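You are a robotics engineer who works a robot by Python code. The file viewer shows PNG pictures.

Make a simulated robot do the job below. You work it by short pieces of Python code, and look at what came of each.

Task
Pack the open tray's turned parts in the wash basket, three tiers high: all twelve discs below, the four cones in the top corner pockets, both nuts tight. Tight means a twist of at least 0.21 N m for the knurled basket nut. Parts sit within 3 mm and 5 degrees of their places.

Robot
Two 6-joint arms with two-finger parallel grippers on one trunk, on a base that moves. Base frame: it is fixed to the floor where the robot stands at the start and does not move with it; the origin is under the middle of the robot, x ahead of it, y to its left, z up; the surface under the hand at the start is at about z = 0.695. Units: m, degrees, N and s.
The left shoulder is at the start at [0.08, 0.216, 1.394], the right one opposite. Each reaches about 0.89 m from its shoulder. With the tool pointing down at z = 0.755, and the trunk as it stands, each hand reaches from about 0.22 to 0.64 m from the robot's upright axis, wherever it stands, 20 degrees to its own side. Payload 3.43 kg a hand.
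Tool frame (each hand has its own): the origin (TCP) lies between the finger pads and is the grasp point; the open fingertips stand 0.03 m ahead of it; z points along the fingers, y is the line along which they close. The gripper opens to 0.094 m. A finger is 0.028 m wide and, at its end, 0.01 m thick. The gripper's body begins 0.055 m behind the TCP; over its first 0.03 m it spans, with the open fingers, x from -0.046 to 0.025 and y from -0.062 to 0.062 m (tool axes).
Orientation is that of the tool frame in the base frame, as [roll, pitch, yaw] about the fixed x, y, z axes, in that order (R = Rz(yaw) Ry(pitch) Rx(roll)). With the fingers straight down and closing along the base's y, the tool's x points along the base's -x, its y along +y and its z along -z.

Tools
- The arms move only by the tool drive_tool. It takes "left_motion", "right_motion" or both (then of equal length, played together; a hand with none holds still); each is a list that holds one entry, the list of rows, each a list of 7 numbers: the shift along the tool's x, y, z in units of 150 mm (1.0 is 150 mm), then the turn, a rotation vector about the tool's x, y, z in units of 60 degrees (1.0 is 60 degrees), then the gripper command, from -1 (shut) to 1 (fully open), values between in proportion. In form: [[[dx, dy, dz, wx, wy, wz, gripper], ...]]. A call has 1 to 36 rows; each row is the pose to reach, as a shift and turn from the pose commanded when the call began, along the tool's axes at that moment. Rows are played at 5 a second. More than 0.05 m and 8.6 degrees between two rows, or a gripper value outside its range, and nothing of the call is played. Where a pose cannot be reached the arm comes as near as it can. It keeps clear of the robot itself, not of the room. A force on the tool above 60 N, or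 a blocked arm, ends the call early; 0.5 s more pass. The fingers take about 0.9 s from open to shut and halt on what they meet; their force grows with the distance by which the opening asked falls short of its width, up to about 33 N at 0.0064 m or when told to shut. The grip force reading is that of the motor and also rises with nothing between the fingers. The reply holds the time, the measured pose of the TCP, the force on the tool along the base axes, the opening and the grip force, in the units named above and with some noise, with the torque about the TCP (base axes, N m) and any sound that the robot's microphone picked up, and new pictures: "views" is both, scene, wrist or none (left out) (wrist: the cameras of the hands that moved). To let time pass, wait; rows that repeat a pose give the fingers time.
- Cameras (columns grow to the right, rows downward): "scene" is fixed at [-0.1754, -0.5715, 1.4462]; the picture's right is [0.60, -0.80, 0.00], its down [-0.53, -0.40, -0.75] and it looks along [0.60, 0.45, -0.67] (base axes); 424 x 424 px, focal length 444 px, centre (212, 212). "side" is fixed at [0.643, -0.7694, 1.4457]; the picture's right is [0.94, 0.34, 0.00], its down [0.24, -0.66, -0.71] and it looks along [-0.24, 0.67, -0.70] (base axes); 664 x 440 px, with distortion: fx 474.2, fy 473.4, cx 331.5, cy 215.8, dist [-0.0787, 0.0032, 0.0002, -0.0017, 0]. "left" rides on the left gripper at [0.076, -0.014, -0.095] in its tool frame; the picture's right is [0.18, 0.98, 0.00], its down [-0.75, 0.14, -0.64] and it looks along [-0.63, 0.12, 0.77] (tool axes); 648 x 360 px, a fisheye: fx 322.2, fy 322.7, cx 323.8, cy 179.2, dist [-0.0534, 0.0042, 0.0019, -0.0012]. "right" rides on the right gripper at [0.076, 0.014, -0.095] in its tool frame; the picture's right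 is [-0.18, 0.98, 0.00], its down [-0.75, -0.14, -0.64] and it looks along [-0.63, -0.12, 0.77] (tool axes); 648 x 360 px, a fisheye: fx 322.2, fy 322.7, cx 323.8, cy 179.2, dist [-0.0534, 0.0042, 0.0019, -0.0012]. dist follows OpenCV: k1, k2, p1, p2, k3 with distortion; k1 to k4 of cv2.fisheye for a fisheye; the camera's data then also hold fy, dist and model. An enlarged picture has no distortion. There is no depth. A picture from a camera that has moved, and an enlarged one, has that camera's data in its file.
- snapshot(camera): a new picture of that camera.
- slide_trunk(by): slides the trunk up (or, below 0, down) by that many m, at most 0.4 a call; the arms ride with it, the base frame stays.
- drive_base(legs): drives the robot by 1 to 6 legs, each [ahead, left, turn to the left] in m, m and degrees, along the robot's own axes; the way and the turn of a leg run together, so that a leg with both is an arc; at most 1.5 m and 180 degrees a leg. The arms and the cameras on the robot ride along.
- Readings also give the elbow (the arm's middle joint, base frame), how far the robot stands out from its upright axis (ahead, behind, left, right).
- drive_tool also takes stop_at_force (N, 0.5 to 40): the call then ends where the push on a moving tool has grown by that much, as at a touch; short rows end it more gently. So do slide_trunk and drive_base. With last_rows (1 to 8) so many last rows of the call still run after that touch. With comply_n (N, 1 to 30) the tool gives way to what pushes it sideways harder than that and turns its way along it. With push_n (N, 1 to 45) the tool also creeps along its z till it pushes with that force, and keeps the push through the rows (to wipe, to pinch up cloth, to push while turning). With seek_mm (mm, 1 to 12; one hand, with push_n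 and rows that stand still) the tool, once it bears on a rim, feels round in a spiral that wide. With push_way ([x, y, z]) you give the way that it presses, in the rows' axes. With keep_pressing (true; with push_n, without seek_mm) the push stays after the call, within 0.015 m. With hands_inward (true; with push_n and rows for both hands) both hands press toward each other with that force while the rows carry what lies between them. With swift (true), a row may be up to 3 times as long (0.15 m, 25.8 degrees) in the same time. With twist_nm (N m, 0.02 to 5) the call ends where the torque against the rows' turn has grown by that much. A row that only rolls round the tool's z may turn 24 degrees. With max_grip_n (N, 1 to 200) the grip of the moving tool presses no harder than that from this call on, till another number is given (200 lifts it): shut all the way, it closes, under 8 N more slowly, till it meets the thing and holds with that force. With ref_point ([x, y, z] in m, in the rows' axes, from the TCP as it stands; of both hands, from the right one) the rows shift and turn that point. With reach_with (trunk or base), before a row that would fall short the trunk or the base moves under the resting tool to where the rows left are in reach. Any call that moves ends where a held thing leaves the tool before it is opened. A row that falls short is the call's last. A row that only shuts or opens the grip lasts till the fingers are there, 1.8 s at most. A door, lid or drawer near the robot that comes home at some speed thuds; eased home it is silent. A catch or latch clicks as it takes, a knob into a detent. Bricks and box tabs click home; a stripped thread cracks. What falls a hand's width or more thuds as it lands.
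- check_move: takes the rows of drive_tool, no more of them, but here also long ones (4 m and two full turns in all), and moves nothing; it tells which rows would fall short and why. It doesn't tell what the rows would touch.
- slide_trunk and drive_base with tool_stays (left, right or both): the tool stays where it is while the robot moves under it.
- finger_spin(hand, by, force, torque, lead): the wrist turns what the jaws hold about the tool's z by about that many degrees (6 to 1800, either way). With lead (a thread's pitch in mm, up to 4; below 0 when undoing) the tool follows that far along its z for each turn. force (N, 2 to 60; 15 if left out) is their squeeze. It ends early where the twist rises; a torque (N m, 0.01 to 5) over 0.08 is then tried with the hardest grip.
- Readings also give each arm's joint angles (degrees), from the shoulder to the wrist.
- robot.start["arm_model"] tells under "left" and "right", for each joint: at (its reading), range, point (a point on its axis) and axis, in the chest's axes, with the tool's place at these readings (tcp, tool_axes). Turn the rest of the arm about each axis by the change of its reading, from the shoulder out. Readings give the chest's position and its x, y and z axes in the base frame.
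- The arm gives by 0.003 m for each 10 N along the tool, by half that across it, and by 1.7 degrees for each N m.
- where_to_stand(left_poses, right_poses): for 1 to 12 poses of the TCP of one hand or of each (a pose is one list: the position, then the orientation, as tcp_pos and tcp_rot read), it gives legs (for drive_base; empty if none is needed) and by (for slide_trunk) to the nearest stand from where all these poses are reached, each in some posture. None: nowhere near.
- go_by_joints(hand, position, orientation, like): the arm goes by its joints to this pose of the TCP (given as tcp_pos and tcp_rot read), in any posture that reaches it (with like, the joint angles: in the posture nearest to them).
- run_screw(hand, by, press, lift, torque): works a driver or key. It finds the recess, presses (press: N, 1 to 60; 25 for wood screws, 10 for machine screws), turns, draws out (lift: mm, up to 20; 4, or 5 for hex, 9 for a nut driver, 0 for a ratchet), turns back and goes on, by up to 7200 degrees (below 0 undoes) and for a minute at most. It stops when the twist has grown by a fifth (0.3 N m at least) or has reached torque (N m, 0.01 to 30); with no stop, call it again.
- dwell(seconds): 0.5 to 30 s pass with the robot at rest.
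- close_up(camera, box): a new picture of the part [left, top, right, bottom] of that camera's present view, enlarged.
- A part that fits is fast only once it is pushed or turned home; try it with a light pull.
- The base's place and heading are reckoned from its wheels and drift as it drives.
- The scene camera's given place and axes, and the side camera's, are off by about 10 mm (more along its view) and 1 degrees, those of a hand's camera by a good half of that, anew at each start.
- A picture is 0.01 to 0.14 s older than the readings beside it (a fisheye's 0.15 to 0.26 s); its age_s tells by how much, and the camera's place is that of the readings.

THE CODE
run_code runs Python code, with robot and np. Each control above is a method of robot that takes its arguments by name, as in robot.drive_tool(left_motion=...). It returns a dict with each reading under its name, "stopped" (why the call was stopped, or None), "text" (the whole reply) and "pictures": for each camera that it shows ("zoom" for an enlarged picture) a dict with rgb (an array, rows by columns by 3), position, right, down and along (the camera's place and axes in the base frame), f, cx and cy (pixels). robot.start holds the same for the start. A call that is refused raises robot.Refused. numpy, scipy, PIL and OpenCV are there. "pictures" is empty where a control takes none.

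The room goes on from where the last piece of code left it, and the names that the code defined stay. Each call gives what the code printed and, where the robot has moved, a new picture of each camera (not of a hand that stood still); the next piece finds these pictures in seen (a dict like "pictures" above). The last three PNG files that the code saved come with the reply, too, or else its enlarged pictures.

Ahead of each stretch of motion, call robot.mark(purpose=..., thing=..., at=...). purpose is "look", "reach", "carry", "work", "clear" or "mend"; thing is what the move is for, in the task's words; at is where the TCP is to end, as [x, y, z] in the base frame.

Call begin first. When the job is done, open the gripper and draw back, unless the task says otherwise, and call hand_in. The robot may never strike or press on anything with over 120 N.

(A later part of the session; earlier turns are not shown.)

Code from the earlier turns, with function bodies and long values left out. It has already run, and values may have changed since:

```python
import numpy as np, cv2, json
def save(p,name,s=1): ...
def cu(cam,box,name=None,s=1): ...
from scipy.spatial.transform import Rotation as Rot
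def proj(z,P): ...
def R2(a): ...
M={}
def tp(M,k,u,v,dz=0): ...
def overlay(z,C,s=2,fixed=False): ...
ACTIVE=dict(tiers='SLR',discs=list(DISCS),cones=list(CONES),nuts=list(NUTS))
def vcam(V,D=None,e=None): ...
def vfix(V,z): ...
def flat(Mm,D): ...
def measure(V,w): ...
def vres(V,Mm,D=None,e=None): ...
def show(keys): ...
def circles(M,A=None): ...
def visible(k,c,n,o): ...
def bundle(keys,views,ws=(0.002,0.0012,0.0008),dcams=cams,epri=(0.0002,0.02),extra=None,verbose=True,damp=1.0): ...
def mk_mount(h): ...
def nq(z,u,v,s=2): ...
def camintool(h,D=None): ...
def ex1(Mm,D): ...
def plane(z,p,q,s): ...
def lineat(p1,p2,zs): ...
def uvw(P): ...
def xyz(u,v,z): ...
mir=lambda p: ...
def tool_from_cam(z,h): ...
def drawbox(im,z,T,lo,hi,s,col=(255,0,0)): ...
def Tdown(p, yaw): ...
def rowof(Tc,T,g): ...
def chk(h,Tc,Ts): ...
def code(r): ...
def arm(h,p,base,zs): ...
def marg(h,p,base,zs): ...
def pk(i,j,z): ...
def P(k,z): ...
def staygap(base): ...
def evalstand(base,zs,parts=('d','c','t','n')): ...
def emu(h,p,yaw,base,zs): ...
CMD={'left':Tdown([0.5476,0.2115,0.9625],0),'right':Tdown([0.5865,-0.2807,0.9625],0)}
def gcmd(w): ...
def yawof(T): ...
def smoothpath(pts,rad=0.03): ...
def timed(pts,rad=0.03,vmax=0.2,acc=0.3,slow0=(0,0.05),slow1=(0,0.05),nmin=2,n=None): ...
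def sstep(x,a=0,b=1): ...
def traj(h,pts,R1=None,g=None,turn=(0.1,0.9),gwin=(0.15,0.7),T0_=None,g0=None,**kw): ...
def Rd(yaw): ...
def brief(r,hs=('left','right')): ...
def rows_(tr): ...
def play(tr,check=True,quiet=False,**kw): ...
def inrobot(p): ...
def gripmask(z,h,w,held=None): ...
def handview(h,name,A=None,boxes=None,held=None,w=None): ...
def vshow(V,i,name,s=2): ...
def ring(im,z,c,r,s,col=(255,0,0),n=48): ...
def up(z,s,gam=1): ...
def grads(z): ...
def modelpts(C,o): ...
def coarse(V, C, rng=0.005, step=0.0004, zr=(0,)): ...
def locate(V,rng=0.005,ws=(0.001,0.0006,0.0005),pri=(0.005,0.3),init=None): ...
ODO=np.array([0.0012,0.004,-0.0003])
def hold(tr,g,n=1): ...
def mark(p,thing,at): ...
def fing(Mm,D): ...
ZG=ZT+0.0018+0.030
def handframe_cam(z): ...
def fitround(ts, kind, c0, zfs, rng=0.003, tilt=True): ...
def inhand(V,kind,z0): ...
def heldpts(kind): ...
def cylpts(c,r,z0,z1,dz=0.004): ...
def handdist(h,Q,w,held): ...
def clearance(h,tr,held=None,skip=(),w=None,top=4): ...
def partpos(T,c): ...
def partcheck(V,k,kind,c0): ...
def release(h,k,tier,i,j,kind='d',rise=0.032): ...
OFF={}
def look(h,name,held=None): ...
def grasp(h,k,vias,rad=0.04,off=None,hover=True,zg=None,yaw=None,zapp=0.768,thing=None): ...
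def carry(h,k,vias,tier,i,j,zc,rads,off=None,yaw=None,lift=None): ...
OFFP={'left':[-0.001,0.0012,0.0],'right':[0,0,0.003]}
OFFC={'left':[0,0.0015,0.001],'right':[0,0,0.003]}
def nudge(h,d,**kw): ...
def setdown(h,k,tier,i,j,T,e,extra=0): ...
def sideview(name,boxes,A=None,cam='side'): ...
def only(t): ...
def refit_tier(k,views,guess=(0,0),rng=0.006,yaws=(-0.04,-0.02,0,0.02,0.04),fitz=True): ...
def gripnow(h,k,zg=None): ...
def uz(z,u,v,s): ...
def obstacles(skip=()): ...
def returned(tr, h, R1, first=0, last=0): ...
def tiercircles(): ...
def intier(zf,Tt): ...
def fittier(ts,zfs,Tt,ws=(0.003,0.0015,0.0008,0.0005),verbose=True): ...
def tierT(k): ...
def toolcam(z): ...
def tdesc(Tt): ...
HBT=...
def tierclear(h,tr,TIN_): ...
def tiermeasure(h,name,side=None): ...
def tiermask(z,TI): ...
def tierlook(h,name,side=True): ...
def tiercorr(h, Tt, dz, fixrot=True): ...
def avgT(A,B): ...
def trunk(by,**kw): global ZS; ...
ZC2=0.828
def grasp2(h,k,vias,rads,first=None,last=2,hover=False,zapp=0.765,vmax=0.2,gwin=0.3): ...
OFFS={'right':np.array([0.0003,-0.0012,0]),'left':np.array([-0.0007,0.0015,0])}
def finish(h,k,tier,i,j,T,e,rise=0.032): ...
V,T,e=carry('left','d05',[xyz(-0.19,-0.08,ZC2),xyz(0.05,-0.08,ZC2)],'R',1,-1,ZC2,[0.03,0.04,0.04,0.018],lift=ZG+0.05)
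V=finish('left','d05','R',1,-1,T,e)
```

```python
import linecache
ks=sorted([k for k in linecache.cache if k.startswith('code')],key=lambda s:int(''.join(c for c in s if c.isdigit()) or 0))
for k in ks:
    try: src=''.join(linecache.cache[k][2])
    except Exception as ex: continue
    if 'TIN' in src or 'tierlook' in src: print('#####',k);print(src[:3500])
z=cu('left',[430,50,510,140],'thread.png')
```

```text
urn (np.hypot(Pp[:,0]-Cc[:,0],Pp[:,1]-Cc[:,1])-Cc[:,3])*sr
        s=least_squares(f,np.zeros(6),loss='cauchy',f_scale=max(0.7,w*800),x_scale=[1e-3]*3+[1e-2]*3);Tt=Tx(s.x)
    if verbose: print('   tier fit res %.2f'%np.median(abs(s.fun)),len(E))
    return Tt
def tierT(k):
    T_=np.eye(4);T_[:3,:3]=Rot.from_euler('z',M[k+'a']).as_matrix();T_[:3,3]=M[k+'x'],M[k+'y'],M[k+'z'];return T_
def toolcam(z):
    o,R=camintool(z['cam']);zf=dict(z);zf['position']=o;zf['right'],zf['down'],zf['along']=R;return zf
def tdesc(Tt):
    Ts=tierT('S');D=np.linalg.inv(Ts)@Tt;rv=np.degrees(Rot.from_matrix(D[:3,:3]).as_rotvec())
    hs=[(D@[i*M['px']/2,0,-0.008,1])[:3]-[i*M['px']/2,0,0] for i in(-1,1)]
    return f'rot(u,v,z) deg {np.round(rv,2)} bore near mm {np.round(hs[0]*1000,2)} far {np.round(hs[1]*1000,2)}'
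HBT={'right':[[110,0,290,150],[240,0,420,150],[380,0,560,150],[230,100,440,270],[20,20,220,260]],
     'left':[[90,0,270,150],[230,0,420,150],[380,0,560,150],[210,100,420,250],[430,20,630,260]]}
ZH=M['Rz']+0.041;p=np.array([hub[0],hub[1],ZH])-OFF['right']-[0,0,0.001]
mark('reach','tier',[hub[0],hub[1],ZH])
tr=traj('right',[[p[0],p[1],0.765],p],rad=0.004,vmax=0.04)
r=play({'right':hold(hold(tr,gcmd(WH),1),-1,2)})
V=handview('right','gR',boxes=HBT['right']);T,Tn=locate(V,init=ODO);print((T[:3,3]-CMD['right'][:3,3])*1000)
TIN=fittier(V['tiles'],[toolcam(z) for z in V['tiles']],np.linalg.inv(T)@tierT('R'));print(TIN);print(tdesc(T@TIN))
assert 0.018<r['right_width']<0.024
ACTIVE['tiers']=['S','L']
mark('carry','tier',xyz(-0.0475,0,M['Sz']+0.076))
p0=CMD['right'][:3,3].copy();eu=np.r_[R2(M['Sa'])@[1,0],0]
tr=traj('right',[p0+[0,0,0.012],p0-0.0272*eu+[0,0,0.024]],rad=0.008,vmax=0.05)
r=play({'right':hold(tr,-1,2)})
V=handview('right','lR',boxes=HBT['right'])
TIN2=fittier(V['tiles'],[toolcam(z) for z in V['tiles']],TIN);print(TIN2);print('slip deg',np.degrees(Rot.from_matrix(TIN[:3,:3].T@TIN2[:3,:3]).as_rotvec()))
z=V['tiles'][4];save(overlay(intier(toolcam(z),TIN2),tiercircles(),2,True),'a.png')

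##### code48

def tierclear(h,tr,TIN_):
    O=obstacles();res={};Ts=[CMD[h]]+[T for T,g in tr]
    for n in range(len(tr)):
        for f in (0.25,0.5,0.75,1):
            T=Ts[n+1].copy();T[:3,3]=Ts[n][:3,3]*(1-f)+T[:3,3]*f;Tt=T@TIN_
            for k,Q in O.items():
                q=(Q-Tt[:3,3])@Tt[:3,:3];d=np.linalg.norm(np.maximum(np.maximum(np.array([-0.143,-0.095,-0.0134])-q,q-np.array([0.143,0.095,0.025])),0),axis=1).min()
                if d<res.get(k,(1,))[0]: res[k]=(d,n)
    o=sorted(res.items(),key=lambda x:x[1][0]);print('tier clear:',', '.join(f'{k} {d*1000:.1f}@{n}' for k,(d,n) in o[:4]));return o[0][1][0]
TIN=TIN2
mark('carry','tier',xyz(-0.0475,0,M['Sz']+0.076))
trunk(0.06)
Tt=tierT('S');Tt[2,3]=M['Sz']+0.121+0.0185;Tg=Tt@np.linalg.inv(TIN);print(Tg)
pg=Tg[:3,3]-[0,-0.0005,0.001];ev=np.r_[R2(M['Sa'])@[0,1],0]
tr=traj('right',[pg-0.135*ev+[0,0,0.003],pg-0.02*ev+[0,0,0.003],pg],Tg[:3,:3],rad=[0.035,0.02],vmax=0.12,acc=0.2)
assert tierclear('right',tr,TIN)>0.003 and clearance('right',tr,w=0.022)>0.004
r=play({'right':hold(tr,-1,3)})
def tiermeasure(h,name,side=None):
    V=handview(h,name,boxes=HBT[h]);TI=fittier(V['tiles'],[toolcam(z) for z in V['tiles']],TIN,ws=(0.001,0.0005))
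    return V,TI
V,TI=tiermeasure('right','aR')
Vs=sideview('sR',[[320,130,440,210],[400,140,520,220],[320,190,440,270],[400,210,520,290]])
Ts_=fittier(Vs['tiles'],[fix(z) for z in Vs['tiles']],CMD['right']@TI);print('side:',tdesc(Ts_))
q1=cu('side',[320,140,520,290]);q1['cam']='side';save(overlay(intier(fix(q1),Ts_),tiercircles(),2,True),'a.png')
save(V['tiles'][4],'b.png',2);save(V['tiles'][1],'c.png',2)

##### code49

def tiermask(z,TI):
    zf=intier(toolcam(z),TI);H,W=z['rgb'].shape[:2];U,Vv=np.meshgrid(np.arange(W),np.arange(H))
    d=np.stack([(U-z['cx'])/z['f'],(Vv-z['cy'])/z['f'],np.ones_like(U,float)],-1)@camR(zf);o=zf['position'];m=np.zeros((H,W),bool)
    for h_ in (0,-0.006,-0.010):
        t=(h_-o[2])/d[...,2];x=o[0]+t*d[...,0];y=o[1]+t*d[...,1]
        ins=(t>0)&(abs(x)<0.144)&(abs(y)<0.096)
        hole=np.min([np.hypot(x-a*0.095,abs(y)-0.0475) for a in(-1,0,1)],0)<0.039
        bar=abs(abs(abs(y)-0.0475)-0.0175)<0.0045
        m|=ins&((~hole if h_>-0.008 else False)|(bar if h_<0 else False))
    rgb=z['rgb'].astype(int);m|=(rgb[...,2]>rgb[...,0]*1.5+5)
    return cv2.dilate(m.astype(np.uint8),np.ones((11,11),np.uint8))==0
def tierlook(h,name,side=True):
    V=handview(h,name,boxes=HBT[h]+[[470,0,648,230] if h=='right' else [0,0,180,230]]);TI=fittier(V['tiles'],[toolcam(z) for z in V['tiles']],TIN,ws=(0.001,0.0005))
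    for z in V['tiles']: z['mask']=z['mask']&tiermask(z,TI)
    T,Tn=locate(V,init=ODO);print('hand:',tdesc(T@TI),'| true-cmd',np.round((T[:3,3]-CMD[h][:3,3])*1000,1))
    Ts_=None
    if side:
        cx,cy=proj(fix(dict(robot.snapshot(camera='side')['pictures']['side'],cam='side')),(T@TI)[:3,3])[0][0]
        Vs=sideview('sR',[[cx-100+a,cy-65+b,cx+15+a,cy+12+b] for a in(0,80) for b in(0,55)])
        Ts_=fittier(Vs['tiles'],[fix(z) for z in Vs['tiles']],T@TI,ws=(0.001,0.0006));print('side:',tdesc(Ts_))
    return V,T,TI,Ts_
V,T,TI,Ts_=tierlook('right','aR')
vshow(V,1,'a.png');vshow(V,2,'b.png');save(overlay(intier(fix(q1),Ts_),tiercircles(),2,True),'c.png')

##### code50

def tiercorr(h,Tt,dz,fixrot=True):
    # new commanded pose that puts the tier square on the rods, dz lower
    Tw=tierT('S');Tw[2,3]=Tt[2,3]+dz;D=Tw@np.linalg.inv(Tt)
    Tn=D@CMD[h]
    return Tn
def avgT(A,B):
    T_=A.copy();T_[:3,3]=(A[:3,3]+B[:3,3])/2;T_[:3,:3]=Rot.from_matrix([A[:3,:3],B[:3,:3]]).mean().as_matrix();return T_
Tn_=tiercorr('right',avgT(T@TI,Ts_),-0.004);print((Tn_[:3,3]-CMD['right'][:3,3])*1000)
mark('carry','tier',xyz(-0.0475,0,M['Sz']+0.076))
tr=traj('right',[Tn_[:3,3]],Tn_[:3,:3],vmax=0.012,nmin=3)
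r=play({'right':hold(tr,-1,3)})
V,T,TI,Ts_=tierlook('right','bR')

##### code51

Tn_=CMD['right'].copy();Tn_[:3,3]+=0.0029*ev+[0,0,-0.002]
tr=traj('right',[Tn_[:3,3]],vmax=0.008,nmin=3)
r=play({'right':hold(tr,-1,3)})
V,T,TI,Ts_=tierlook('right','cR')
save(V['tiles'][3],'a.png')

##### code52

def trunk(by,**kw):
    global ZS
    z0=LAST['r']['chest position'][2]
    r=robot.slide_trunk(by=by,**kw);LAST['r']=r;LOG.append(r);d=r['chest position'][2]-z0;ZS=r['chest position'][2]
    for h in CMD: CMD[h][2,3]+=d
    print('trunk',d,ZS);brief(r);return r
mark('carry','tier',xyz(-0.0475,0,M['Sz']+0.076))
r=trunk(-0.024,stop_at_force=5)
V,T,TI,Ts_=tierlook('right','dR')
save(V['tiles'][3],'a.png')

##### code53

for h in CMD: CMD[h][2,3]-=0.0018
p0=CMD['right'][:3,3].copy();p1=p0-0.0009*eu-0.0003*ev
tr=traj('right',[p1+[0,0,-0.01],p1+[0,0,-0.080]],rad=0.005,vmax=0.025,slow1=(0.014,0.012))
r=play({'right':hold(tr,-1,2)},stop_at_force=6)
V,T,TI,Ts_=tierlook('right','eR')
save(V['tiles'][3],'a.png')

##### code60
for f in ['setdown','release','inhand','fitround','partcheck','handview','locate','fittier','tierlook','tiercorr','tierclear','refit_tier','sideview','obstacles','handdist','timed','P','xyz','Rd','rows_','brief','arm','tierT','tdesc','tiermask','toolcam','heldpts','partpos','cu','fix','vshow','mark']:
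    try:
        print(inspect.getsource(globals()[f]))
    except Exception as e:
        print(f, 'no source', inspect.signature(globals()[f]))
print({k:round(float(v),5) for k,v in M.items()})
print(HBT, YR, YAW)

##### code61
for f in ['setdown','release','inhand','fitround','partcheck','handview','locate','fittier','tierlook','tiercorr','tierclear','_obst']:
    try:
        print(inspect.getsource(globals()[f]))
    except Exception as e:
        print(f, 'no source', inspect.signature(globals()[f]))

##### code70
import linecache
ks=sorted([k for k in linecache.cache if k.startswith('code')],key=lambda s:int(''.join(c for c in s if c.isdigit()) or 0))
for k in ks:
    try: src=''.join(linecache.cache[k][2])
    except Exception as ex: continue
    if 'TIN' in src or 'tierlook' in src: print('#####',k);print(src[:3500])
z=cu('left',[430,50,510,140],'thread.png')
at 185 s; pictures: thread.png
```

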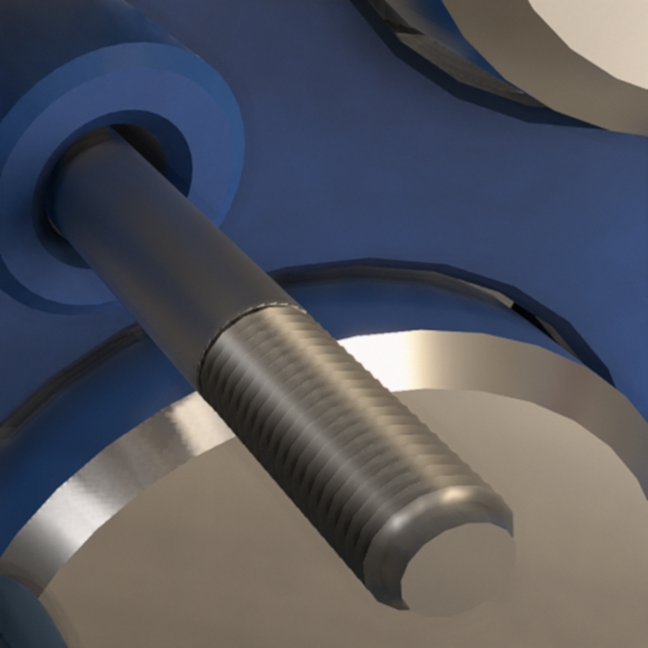

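```python
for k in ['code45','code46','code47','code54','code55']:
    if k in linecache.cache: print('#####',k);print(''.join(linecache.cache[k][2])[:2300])
z['cam']='left';zf=vfix(V,z)
c=np.array(tp(M,'S',0.0475,0));o=zf['position'];a0=np.arctan2(o[1]-c[1],o[0]-c[0])
zz=np.arange(0.79,0.836,0.00005);from scipy.ndimage import map_coordinates,gaussian_filter1d
g=z['rgb'].astype(float).mean(2);rows=[]
for da in np.radians(np.arange(-70,71,2)):
    Pp=np.c_[np.full(len(zz),c[0]+0.004*np.cos(a0+da)),np.full(len(zz),c[1]+0.004*np.sin(a0+da)),zz]
    uv=proj(zf,Pp)[0];rows.append(map_coordinates(g,[uv[:,1],uv[:,0]],order=1))
rows=np.array(rows);from PIL import Image
Image.fromarray(np.clip(np.repeat(rows,3,0)*1.4,0,255).astype(np.uint8)).save('unroll.png')
m=(zz>0.811)&(zz<0.830)
for row in rows[[10,20,30,40,50]]:
    x=(row-gaussian_filter1d(row,20))[m];ps=np.arange(0.8,2.2,0.005)
    A=[abs(np.sum(x*np.hanning(len(x))*np.exp(2j*np.pi*zz[m]*1000/p_))) for p_ in ps];print(ps[np.argmax(A)].round(3),end=' ')
```

```text
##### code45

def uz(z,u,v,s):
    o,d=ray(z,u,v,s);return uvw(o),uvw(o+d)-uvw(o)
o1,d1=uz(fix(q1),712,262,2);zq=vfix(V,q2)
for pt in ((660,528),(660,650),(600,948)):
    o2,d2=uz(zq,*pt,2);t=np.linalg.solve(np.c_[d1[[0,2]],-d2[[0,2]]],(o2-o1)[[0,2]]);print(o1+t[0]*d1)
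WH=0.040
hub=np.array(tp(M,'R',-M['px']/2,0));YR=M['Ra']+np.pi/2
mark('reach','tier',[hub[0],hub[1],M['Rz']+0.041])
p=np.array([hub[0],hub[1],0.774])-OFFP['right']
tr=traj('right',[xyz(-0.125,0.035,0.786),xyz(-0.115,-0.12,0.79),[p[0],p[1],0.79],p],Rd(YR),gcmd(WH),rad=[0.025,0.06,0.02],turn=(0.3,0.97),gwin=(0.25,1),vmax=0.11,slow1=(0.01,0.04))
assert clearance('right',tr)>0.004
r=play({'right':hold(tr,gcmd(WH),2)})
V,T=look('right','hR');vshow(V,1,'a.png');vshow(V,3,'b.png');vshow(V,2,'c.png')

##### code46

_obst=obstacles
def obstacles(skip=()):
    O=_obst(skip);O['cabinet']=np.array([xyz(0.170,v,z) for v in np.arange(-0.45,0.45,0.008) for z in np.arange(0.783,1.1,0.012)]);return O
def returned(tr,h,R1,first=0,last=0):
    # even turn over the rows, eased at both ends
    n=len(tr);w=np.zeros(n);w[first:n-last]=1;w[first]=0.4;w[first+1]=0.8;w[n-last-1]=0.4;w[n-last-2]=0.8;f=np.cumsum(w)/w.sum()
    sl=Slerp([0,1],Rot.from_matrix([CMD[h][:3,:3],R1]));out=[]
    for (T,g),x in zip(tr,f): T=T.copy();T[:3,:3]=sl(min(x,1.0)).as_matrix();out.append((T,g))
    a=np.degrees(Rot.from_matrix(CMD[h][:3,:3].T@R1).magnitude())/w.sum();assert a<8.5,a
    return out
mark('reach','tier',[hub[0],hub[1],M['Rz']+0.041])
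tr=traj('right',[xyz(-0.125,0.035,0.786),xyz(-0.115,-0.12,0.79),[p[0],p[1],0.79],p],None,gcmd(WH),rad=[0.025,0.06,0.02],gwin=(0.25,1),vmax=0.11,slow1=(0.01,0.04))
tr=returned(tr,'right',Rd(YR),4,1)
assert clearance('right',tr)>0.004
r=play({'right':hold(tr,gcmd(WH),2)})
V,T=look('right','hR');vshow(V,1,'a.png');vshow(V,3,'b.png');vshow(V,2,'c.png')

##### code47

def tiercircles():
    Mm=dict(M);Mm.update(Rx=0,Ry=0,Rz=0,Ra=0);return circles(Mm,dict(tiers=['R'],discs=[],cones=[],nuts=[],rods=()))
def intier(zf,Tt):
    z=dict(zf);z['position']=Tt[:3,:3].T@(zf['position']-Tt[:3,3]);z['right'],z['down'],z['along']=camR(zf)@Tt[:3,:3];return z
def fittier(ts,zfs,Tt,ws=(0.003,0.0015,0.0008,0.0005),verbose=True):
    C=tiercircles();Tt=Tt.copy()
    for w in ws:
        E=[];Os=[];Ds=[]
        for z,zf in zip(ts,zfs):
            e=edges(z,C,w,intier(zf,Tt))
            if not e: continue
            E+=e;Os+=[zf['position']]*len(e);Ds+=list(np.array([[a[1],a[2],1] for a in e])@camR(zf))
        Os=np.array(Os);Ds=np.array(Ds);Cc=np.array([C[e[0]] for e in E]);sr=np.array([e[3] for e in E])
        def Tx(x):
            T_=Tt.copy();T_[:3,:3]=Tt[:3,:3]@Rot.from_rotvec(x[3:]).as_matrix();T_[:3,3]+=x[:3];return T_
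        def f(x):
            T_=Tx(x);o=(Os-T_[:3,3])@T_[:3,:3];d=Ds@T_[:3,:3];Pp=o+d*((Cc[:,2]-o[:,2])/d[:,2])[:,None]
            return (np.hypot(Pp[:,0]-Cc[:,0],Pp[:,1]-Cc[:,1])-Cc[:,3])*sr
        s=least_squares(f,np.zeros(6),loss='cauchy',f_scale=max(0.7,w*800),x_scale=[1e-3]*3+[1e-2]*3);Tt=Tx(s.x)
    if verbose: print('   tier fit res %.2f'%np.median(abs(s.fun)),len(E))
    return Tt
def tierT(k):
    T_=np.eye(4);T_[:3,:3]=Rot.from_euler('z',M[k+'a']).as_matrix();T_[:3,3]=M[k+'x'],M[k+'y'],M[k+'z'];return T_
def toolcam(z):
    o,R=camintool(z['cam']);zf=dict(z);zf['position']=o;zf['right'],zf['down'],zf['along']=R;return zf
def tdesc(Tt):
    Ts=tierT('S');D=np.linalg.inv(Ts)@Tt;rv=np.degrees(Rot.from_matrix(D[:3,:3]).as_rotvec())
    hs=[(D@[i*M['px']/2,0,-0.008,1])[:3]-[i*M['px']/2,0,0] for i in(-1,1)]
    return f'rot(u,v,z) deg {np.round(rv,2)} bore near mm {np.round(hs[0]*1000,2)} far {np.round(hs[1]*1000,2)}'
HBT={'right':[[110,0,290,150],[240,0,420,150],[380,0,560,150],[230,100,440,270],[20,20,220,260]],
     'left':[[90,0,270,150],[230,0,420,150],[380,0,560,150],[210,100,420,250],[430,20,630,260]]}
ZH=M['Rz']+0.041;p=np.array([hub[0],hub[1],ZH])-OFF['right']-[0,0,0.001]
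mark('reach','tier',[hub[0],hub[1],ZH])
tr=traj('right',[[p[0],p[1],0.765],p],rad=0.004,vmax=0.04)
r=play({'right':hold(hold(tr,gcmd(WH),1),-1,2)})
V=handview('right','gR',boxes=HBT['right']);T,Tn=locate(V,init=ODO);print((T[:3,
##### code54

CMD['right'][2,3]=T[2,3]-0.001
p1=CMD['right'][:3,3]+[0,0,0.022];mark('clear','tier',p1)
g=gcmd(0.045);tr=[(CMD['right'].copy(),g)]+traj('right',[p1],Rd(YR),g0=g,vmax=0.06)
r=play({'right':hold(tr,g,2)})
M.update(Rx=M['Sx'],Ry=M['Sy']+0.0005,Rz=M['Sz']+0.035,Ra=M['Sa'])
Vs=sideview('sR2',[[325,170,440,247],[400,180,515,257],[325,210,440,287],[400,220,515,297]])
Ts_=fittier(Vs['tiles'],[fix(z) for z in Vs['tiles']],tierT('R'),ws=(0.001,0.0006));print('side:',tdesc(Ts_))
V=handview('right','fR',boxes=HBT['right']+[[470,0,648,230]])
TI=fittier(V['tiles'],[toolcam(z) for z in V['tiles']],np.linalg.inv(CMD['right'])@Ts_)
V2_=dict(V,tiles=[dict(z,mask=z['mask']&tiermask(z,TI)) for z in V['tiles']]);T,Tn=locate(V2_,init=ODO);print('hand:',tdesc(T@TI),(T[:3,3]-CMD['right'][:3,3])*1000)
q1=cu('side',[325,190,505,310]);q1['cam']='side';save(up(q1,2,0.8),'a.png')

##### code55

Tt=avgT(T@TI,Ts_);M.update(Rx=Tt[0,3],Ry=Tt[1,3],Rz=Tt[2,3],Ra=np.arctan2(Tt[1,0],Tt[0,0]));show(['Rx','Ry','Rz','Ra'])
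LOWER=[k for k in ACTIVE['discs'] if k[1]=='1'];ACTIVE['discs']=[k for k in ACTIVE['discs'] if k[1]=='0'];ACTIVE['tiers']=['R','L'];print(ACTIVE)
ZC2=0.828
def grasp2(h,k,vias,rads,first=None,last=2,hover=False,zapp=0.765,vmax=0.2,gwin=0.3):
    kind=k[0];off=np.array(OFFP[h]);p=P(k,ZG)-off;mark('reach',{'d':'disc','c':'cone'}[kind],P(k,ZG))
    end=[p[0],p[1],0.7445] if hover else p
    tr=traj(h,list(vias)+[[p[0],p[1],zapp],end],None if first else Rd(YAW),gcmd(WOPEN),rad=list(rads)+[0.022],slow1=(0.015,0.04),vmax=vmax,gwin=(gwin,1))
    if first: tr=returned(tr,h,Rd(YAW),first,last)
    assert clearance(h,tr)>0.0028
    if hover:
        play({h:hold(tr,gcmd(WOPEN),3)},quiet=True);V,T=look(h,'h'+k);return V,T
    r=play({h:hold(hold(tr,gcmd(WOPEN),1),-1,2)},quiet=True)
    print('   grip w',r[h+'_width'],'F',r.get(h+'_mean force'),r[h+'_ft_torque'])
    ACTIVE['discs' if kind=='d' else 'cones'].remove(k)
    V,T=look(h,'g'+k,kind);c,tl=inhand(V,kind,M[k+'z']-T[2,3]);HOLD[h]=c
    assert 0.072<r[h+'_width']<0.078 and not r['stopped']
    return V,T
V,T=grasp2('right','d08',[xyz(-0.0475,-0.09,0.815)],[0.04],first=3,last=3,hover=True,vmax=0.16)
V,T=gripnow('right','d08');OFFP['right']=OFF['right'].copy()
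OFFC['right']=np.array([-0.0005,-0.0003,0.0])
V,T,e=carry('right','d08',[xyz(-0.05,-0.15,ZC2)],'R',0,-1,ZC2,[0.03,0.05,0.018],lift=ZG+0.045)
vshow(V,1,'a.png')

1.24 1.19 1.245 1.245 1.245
at 185 s; pictures: unroll.png
```

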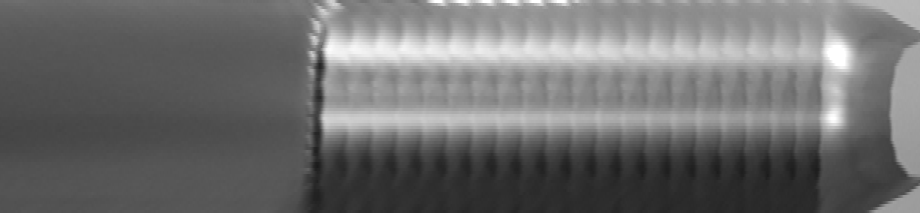

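```python
WH=0.040;YL=M['La']-np.pi/2
hub=np.array(tp(M,'L',-M['px']/2,0));print(uvw(hub))
p=np.array([hub[0],hub[1],0.774])-[-0.0015,0.002,0.001]
tr=traj('left',[xyz(0.092,-0.03,0.821),xyz(0.088,0.085,0.821),[p[0],p[1],0.80],p],None,gcmd(WH),rad=[0.012,0.06,0.02],gwin=(0.08,1),vmax=0.11,slow1=(0.01,0.04))
tr=returned(tr,'left',Rd(YL),5,1)
assert clearance('left',tr)>0.004
mark('reach','tier',[hub[0],hub[1],M['Lz']+0.041])
r=play({'left':hold(tr,gcmd(WH),3)})
V,T=look('left','hL');vshow(V,1,'a.png');vshow(V,3,'b.png');vshow(V,2,'c.png')
```

```text
[-0.0475  0.2049  0.7124]
Traceback (most recent call last):
  File "code72", line 5, in <module>
    tr=returned(tr,'left',Rd(YL),5,1)
  File "code46", line 10, in returned
    a=np.degrees(Rot.from_matrix(CMD[h][:3,:3].T@R1).magnitude())/w.sum();assert a<8.5,a
                                                                                 ^^^^^
AssertionError: 8.653667380098085
at 185 s; pictures: none, as the robot has not moved
```

```python
tr=traj('left',[xyz(0.092,-0.03,0.821),xyz(0.088,0.085,0.821),[p[0],p[1],0.80],p],None,gcmd(WH),rad=[0.012,0.06,0.02],gwin=(0.08,1),vmax=0.1,slow1=(0.01,0.04))
tr=returned(tr,'left',Rd(YL),5,1)
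assert clearance('left',tr)>0.004
mark('reach','tier',[hub[0],hub[1],M['Lz']+0.041])
r=play({'left':hold(tr,gcmd(WH),3)})
V,T=look('left','hL');vshow(V,1,'a.png');vshow(V,3,'b.png');vshow(V,2,'c.png')
```

```text
rows 19 clear: Lhub-1 9.4@18, Rpost1-1 18.6@0, d03 19.3@0, rod1 19.3@5
t=190.0 stopped=None
 left: pos [0.5571, 0.1549, 0.7722] rot [-179.8, 0.4, 84.5] F [-0.5, -0.5, 0.0] Tq [-0.02, 0.0, 0.0] w 0.0407 gf 0.0 j [12.8, 19.3, 0.0, 78.5, 0.2, -98.2, -112.8] | meas-cmd [-3.5 -0.4 -0.8]
 left_mean force: [0.03, -0.24, -0.14]
 right_mean force: [-0.2, 0.14, -0.14]
 left joints allow a turn about the tool's z of: [60.0, -280.0]
hL peak 1.75 res 0.28 817 true [0.5587 0.1571 0.7729] d mm [ 1.59  1.63 -1.18] rot deg [ 0.03  0.01 -0.18]
   true-cmd [-1.9  1.9 -0.1] zaxis [-0.0051 -0.0079 -1.    ]
at 190 s; pictures: scene, left, side, a.png, b.png, c.png
```

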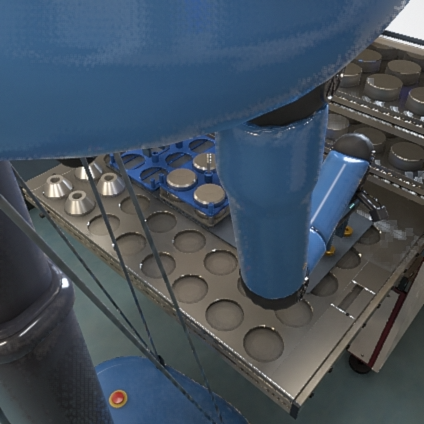

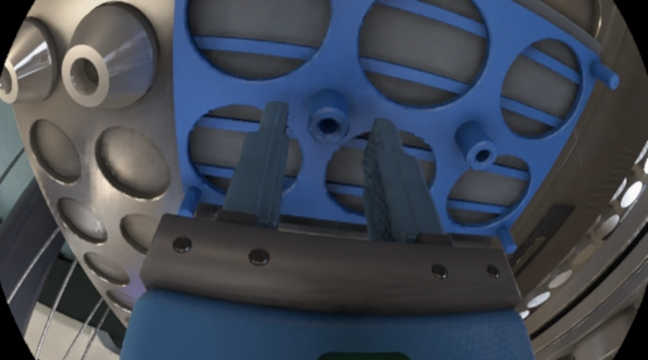

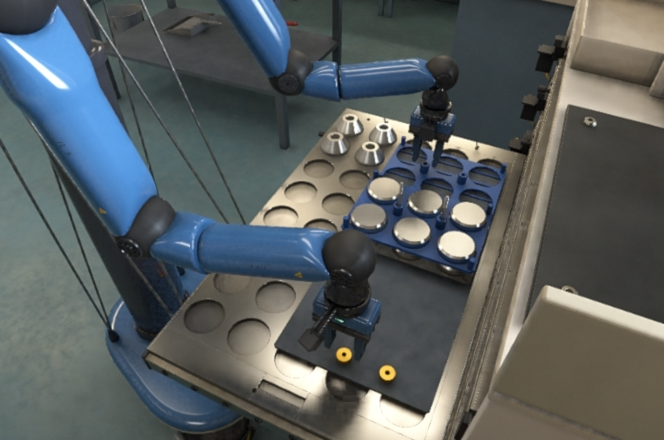

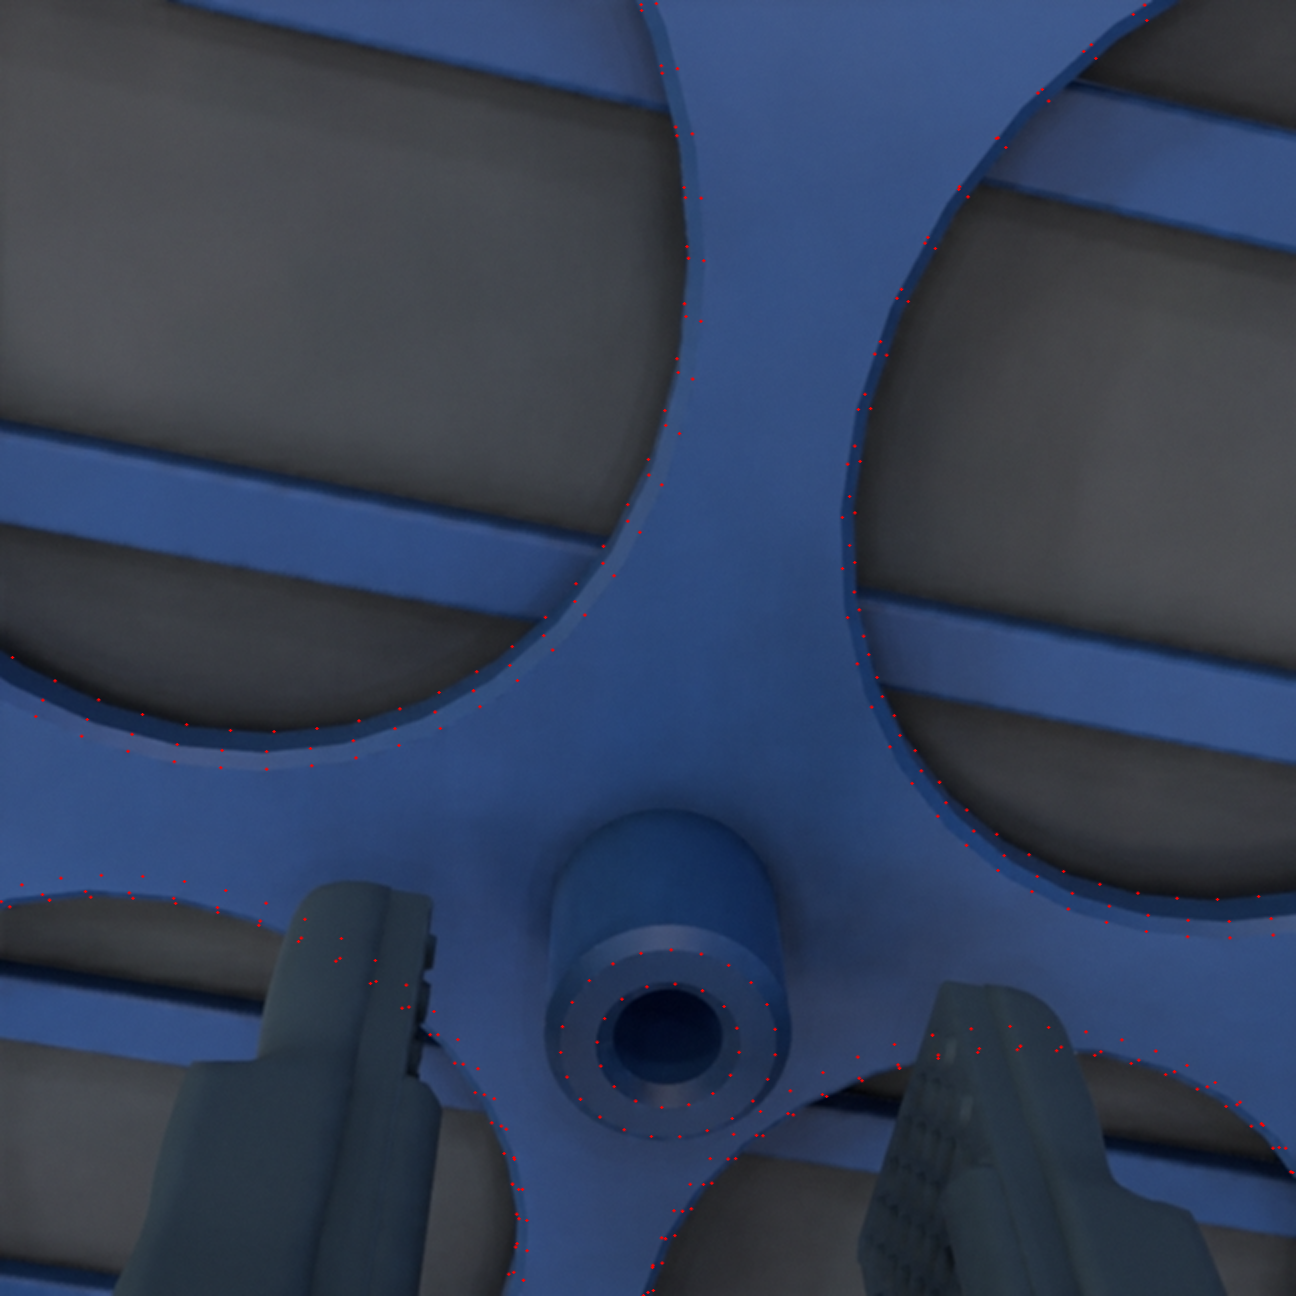

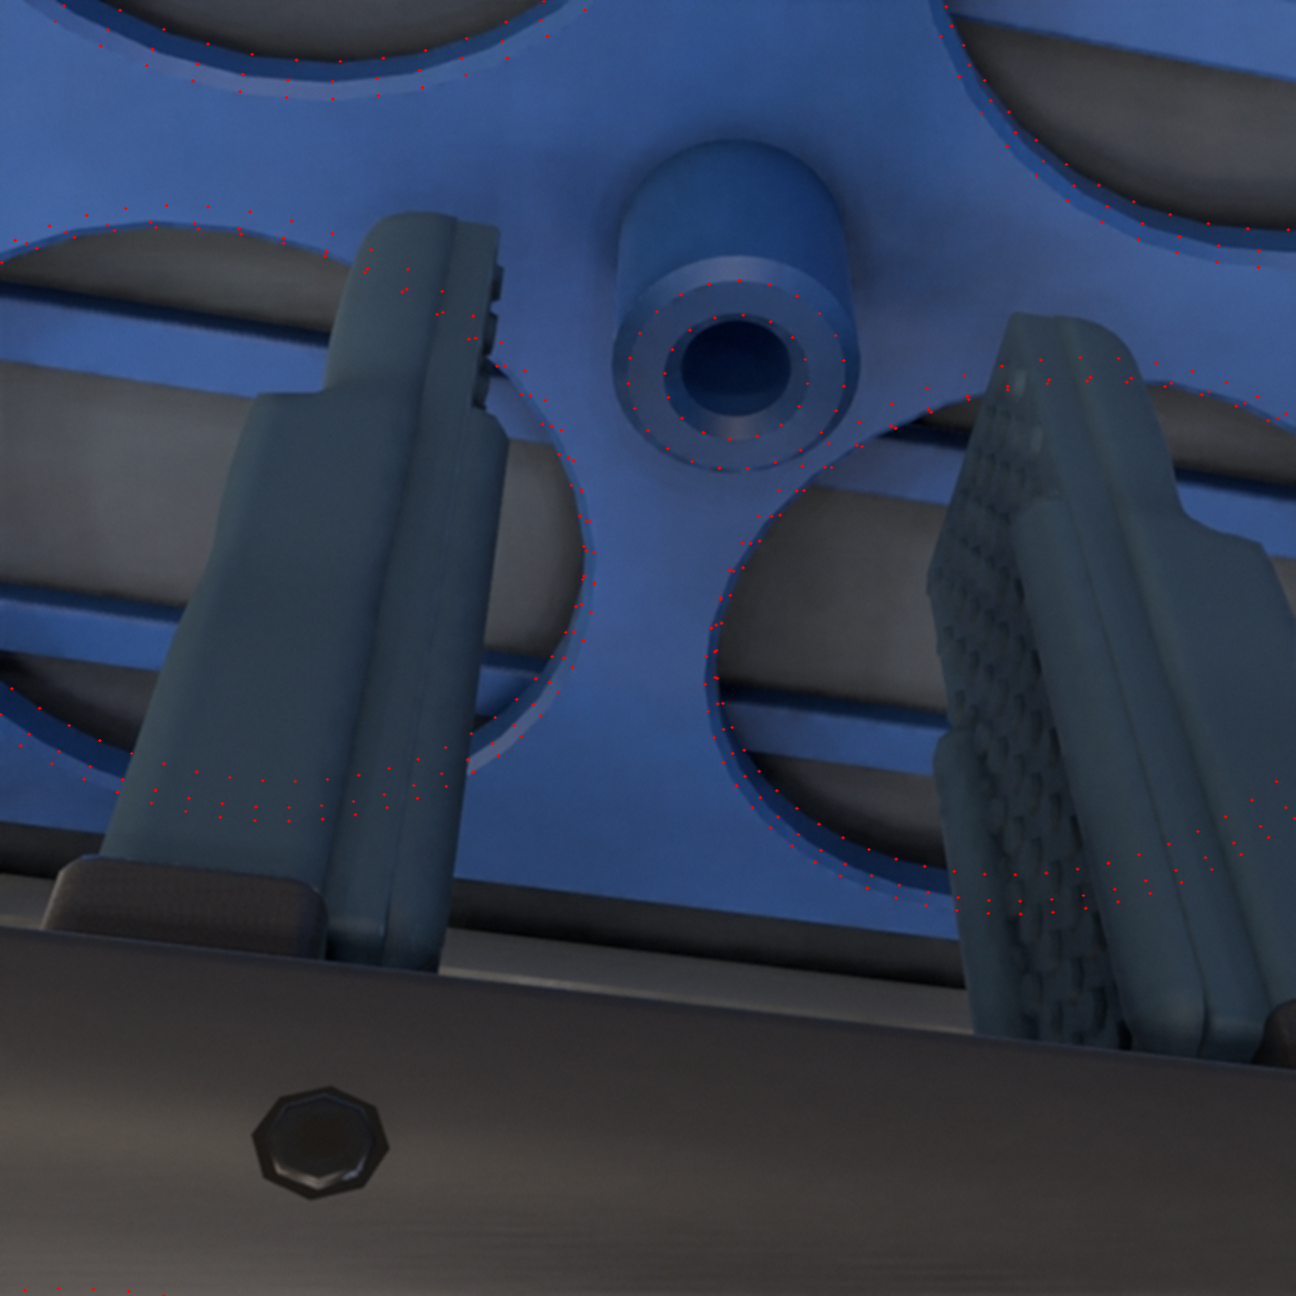

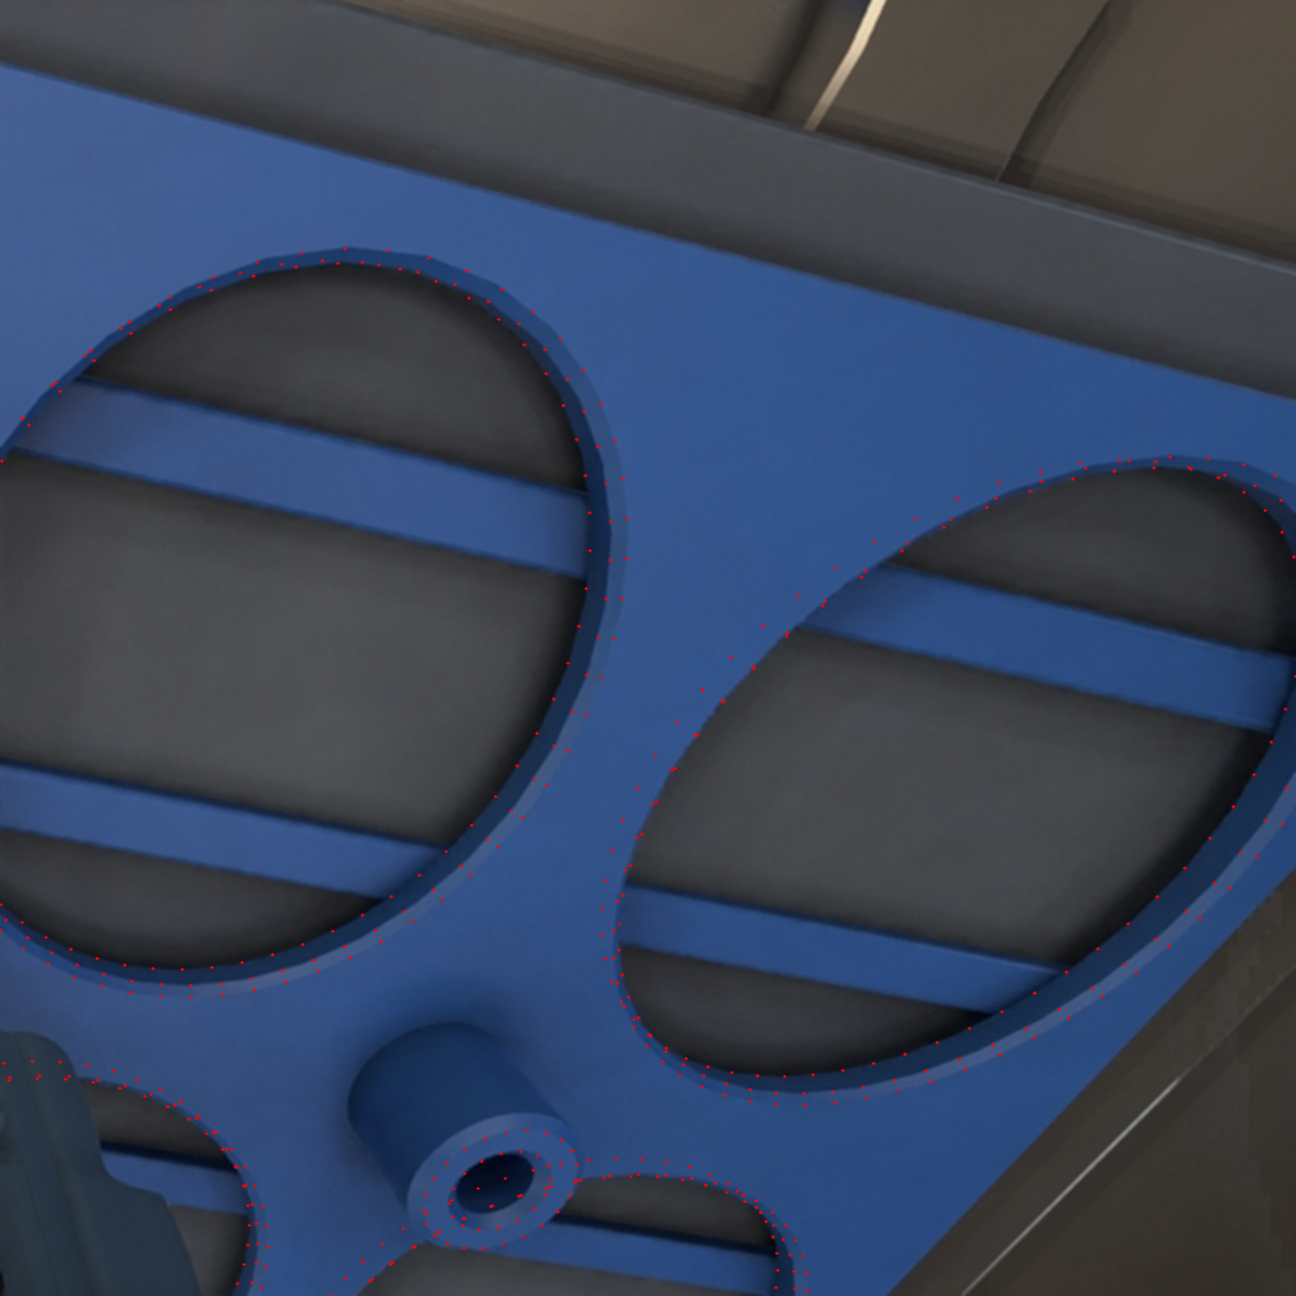

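```python
ZH=M['Lz']+0.0345;p=np.array([hub[0],hub[1],ZH])-OFF['left']-[0,0,0.001]
mark('reach','tier',[hub[0],hub[1],ZH])
tr=traj('left',[[p[0],p[1],0.765],p],rad=0.004,vmax=0.04)
r=play({'left':hold(hold(tr,gcmd(WH),1),-1,2)})
V=handview('left','gL',boxes=HBT['left']);T,Tn=locate(V,init=ODO);print((T[:3,3]-CMD['left'][:3,3])*1000)
TIN=fittier(V['tiles'],[toolcam(z) for z in V['tiles']],np.linalg.inv(T)@tierT('L'));print(TIN);print(tdesc(T@TIN))
assert 0.018<r['left_width']<0.024
ACTIVE['tiers']=['R']
# where must the hand go, and is it in reach with the trunk as it stands?
Tt=tierT('S');Tt[2,3]=M['Sz']+0.121+0.0185;Tg=Tt@np.linalg.inv(TIN);print(Tg)
for dz in (0,0.02,0.03,0.035,0.04):
    T1=CMD['left'].copy();T1[2,3]=Tg[2,3]-dz;T2=Tg.copy();T2[2,3]-=dz-0.003
    print(dz,robot.check_move(**rows_({'left':[(T1,-1),(T2,-1)]}))['text'][:300])
```

```text
t=191.9 stopped=None
 left: pos [0.5568, 0.1512, 0.7447] rot [-179.9, 0.4, 84.5] F [1.0, 0.5, 0.3] Tq [0.01, -0.05, -0.01] w 0.0216 gf 33.0 j [12.6, 19.3, 0.0, 73.5, 0.3, -93.2, -112.7] | meas-cmd [-4.2 -4.2 -1.3]
 left_mean force: [0.17, 0.1, 0.15]
 right_mean force: [0.11, 0.02, -0.07]
 left joints allow a turn about the tool's z of: [60.0, -280.0]
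gL peak 1.47 res 0.29 618 true [0.5593 0.1553 0.7444] d mm [ 1.36  2.85 -0.19] rot deg [-0.09 -0.04 -0.18]
[-1.6849 -0.1105 -1.563 ]
   tier fit res 0.95 583
[[-0.001   0.9995 -0.0306  0.0026]
 [ 1.      0.0007 -0.0082  0.0467]
 [-0.0082 -0.0306 -0.9995  0.0346]
 [ 0.      0.      0.      1.    ]]
rot(u,v,z) deg [ 1.25 -0.3   0.07] bore near mm [ -0.55 205.43 -11.1 ] far [ -0.56 205.54 -10.61]
[[ 0.1001  0.9949 -0.0113  0.5394]
 [ 0.9945 -0.1004 -0.0296 -0.0482]
 [-0.0306 -0.0082 -0.9995  0.887 ]
 [ 0.      0.      0.      1.    ]]
0 left hand would fall short: row 1, 2 (row 1: joint 5 at its end (1 is at the shoulder); short by 0.011 m and 0.0 degrees; the last pose is in reach with the trunk moved by 0.05 m; with reach_with the robot looks for a place from which the rows are in reach)
0.02 left hand would fall short: row 2 (row 2: joint 5 at its end (1 is at the shoulder); short by 0.123 m and 2.0 degrees; the last pose is in reach with the trunk moved by 0.05 m; with reach_with the robot looks for a place from which the rows are in reach)
0.03 every row is in reach
0.035 every row is in reach
0.04 every row is in reach
at 192 s; pictures: scene, left, side, 976_zoom.png, 977_zoom.png, 978_zoom.png
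```

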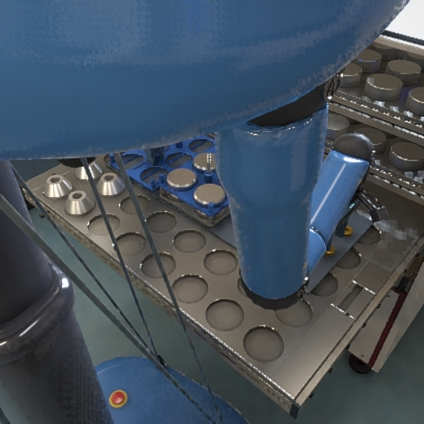

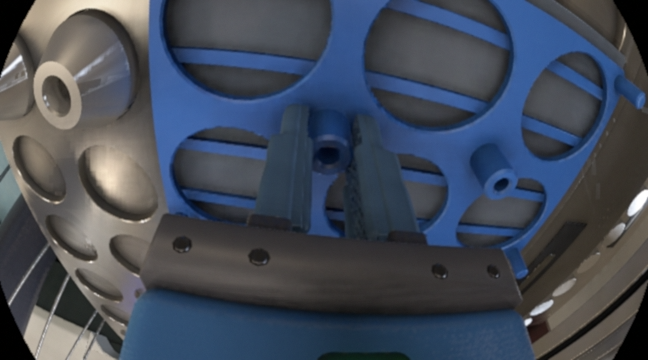

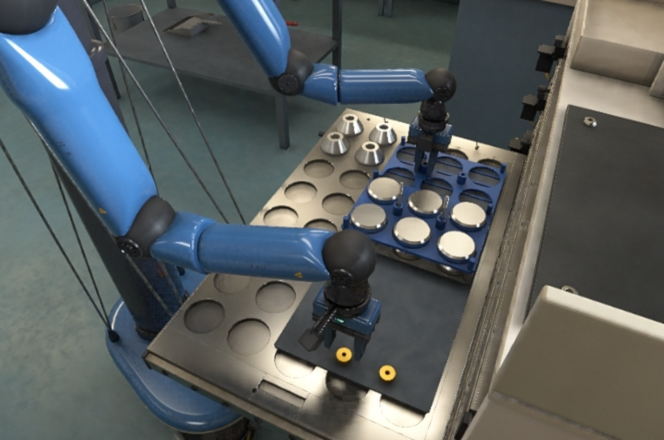

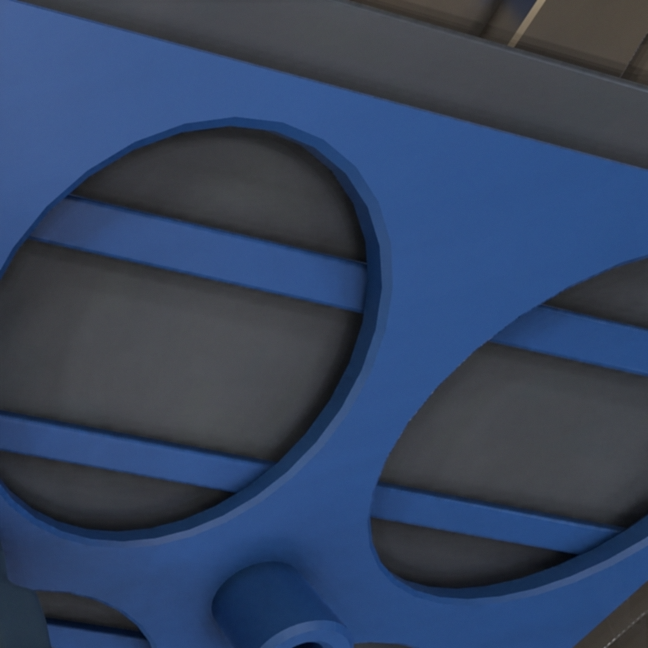

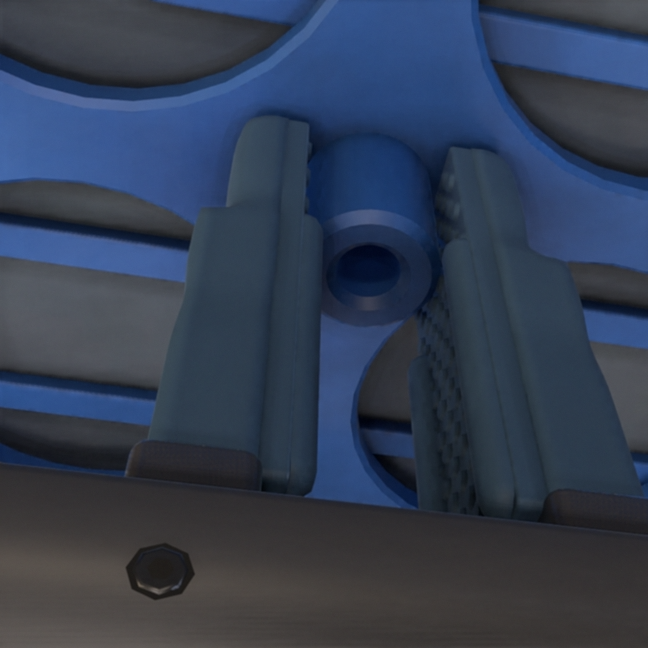

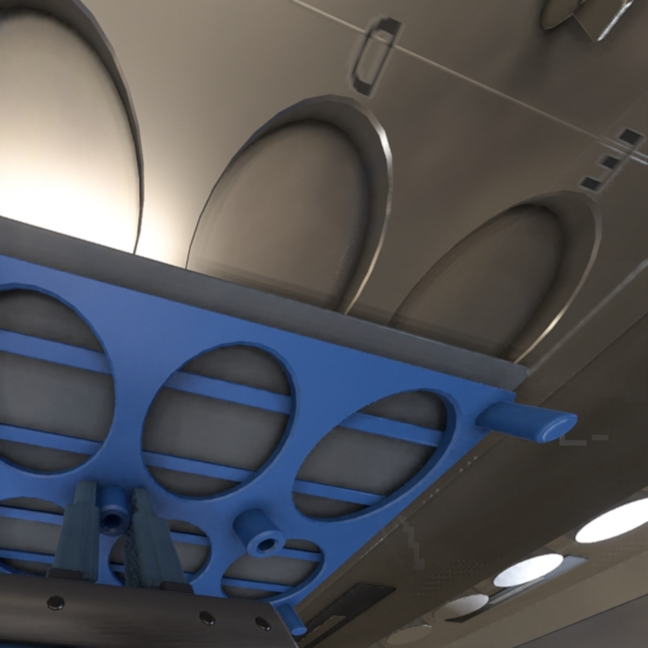

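```python
TIN=fittier(V['tiles'],[toolcam(z) for z in V['tiles']],np.linalg.inv(T)@tierT('L'),ws=(0.001,0.0005));print(TIN);print(tdesc(T@TIN))
mark('carry','tier',xyz(-0.0475,0,M['Sz']+0.0717+0.032))
p0=CMD['left'][:3,3].copy()
tr=traj('left',[p0+[0,0,0.026]],vmax=0.05)
r=play({'left':hold(tr,-1,2)})
V=handview('left','lL',boxes=HBT['left'])
TIN2=fittier(V['tiles'],[toolcam(z) for z in V['tiles']],TIN,ws=(0.0015,0.001,0.0005));print(TIN2);print('slip deg',np.degrees(Rot.from_matrix(TIN[:3,:3].T@TIN2[:3,:3]).as_rotvec()))
z=V['tiles'][4];save(overlay(intier(toolcam(z),TIN2),tiercircles(),2,True),'a.png')
```

```text
tier fit res 0.30 594
[[-0.002   1.     -0.0091  0.0021]
 [ 1.      0.0019 -0.0029  0.0471]
 [-0.0029 -0.0091 -1.      0.0318]
 [ 0.      0.      0.      1.    ]]
rot(u,v,z) deg [0.02 0.01 0.  ] bore near mm [ -0.1  204.91  -8.04] far [ -0.1  204.91  -8.05]
t=193.2 stopped=None
 left: pos [0.5585, 0.1531, 0.7688] rot [-179.6, 0.3, 84.5] F [-0.7, -0.9, -1.9] Tq [0.0, 0.11, 0.0] w 0.0216 gf 32.8 j [12.7, 19.4, 0.0, 78.0, 0.2, -97.9, -112.7] | meas-cmd [-2.5 -2.3 -3.2]
 left_mean force: [-0.14, 0.16, -2.35]
 right_mean force: [-0.03, -0.05, 0.21]
 left joints allow a turn about the tool's z of: [60.0, -280.0]
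   tier fit res 0.30 601
[[-0.0019  1.     -0.0092  0.0021]
 [ 1.      0.0019 -0.0024  0.0471]
 [-0.0024 -0.0092 -1.      0.0318]
 [ 0.      0.      0.      1.    ]]
slip deg [0.0071 0.0326 0.0013]
at 193 s; pictures: scene, left, side, a.png
```

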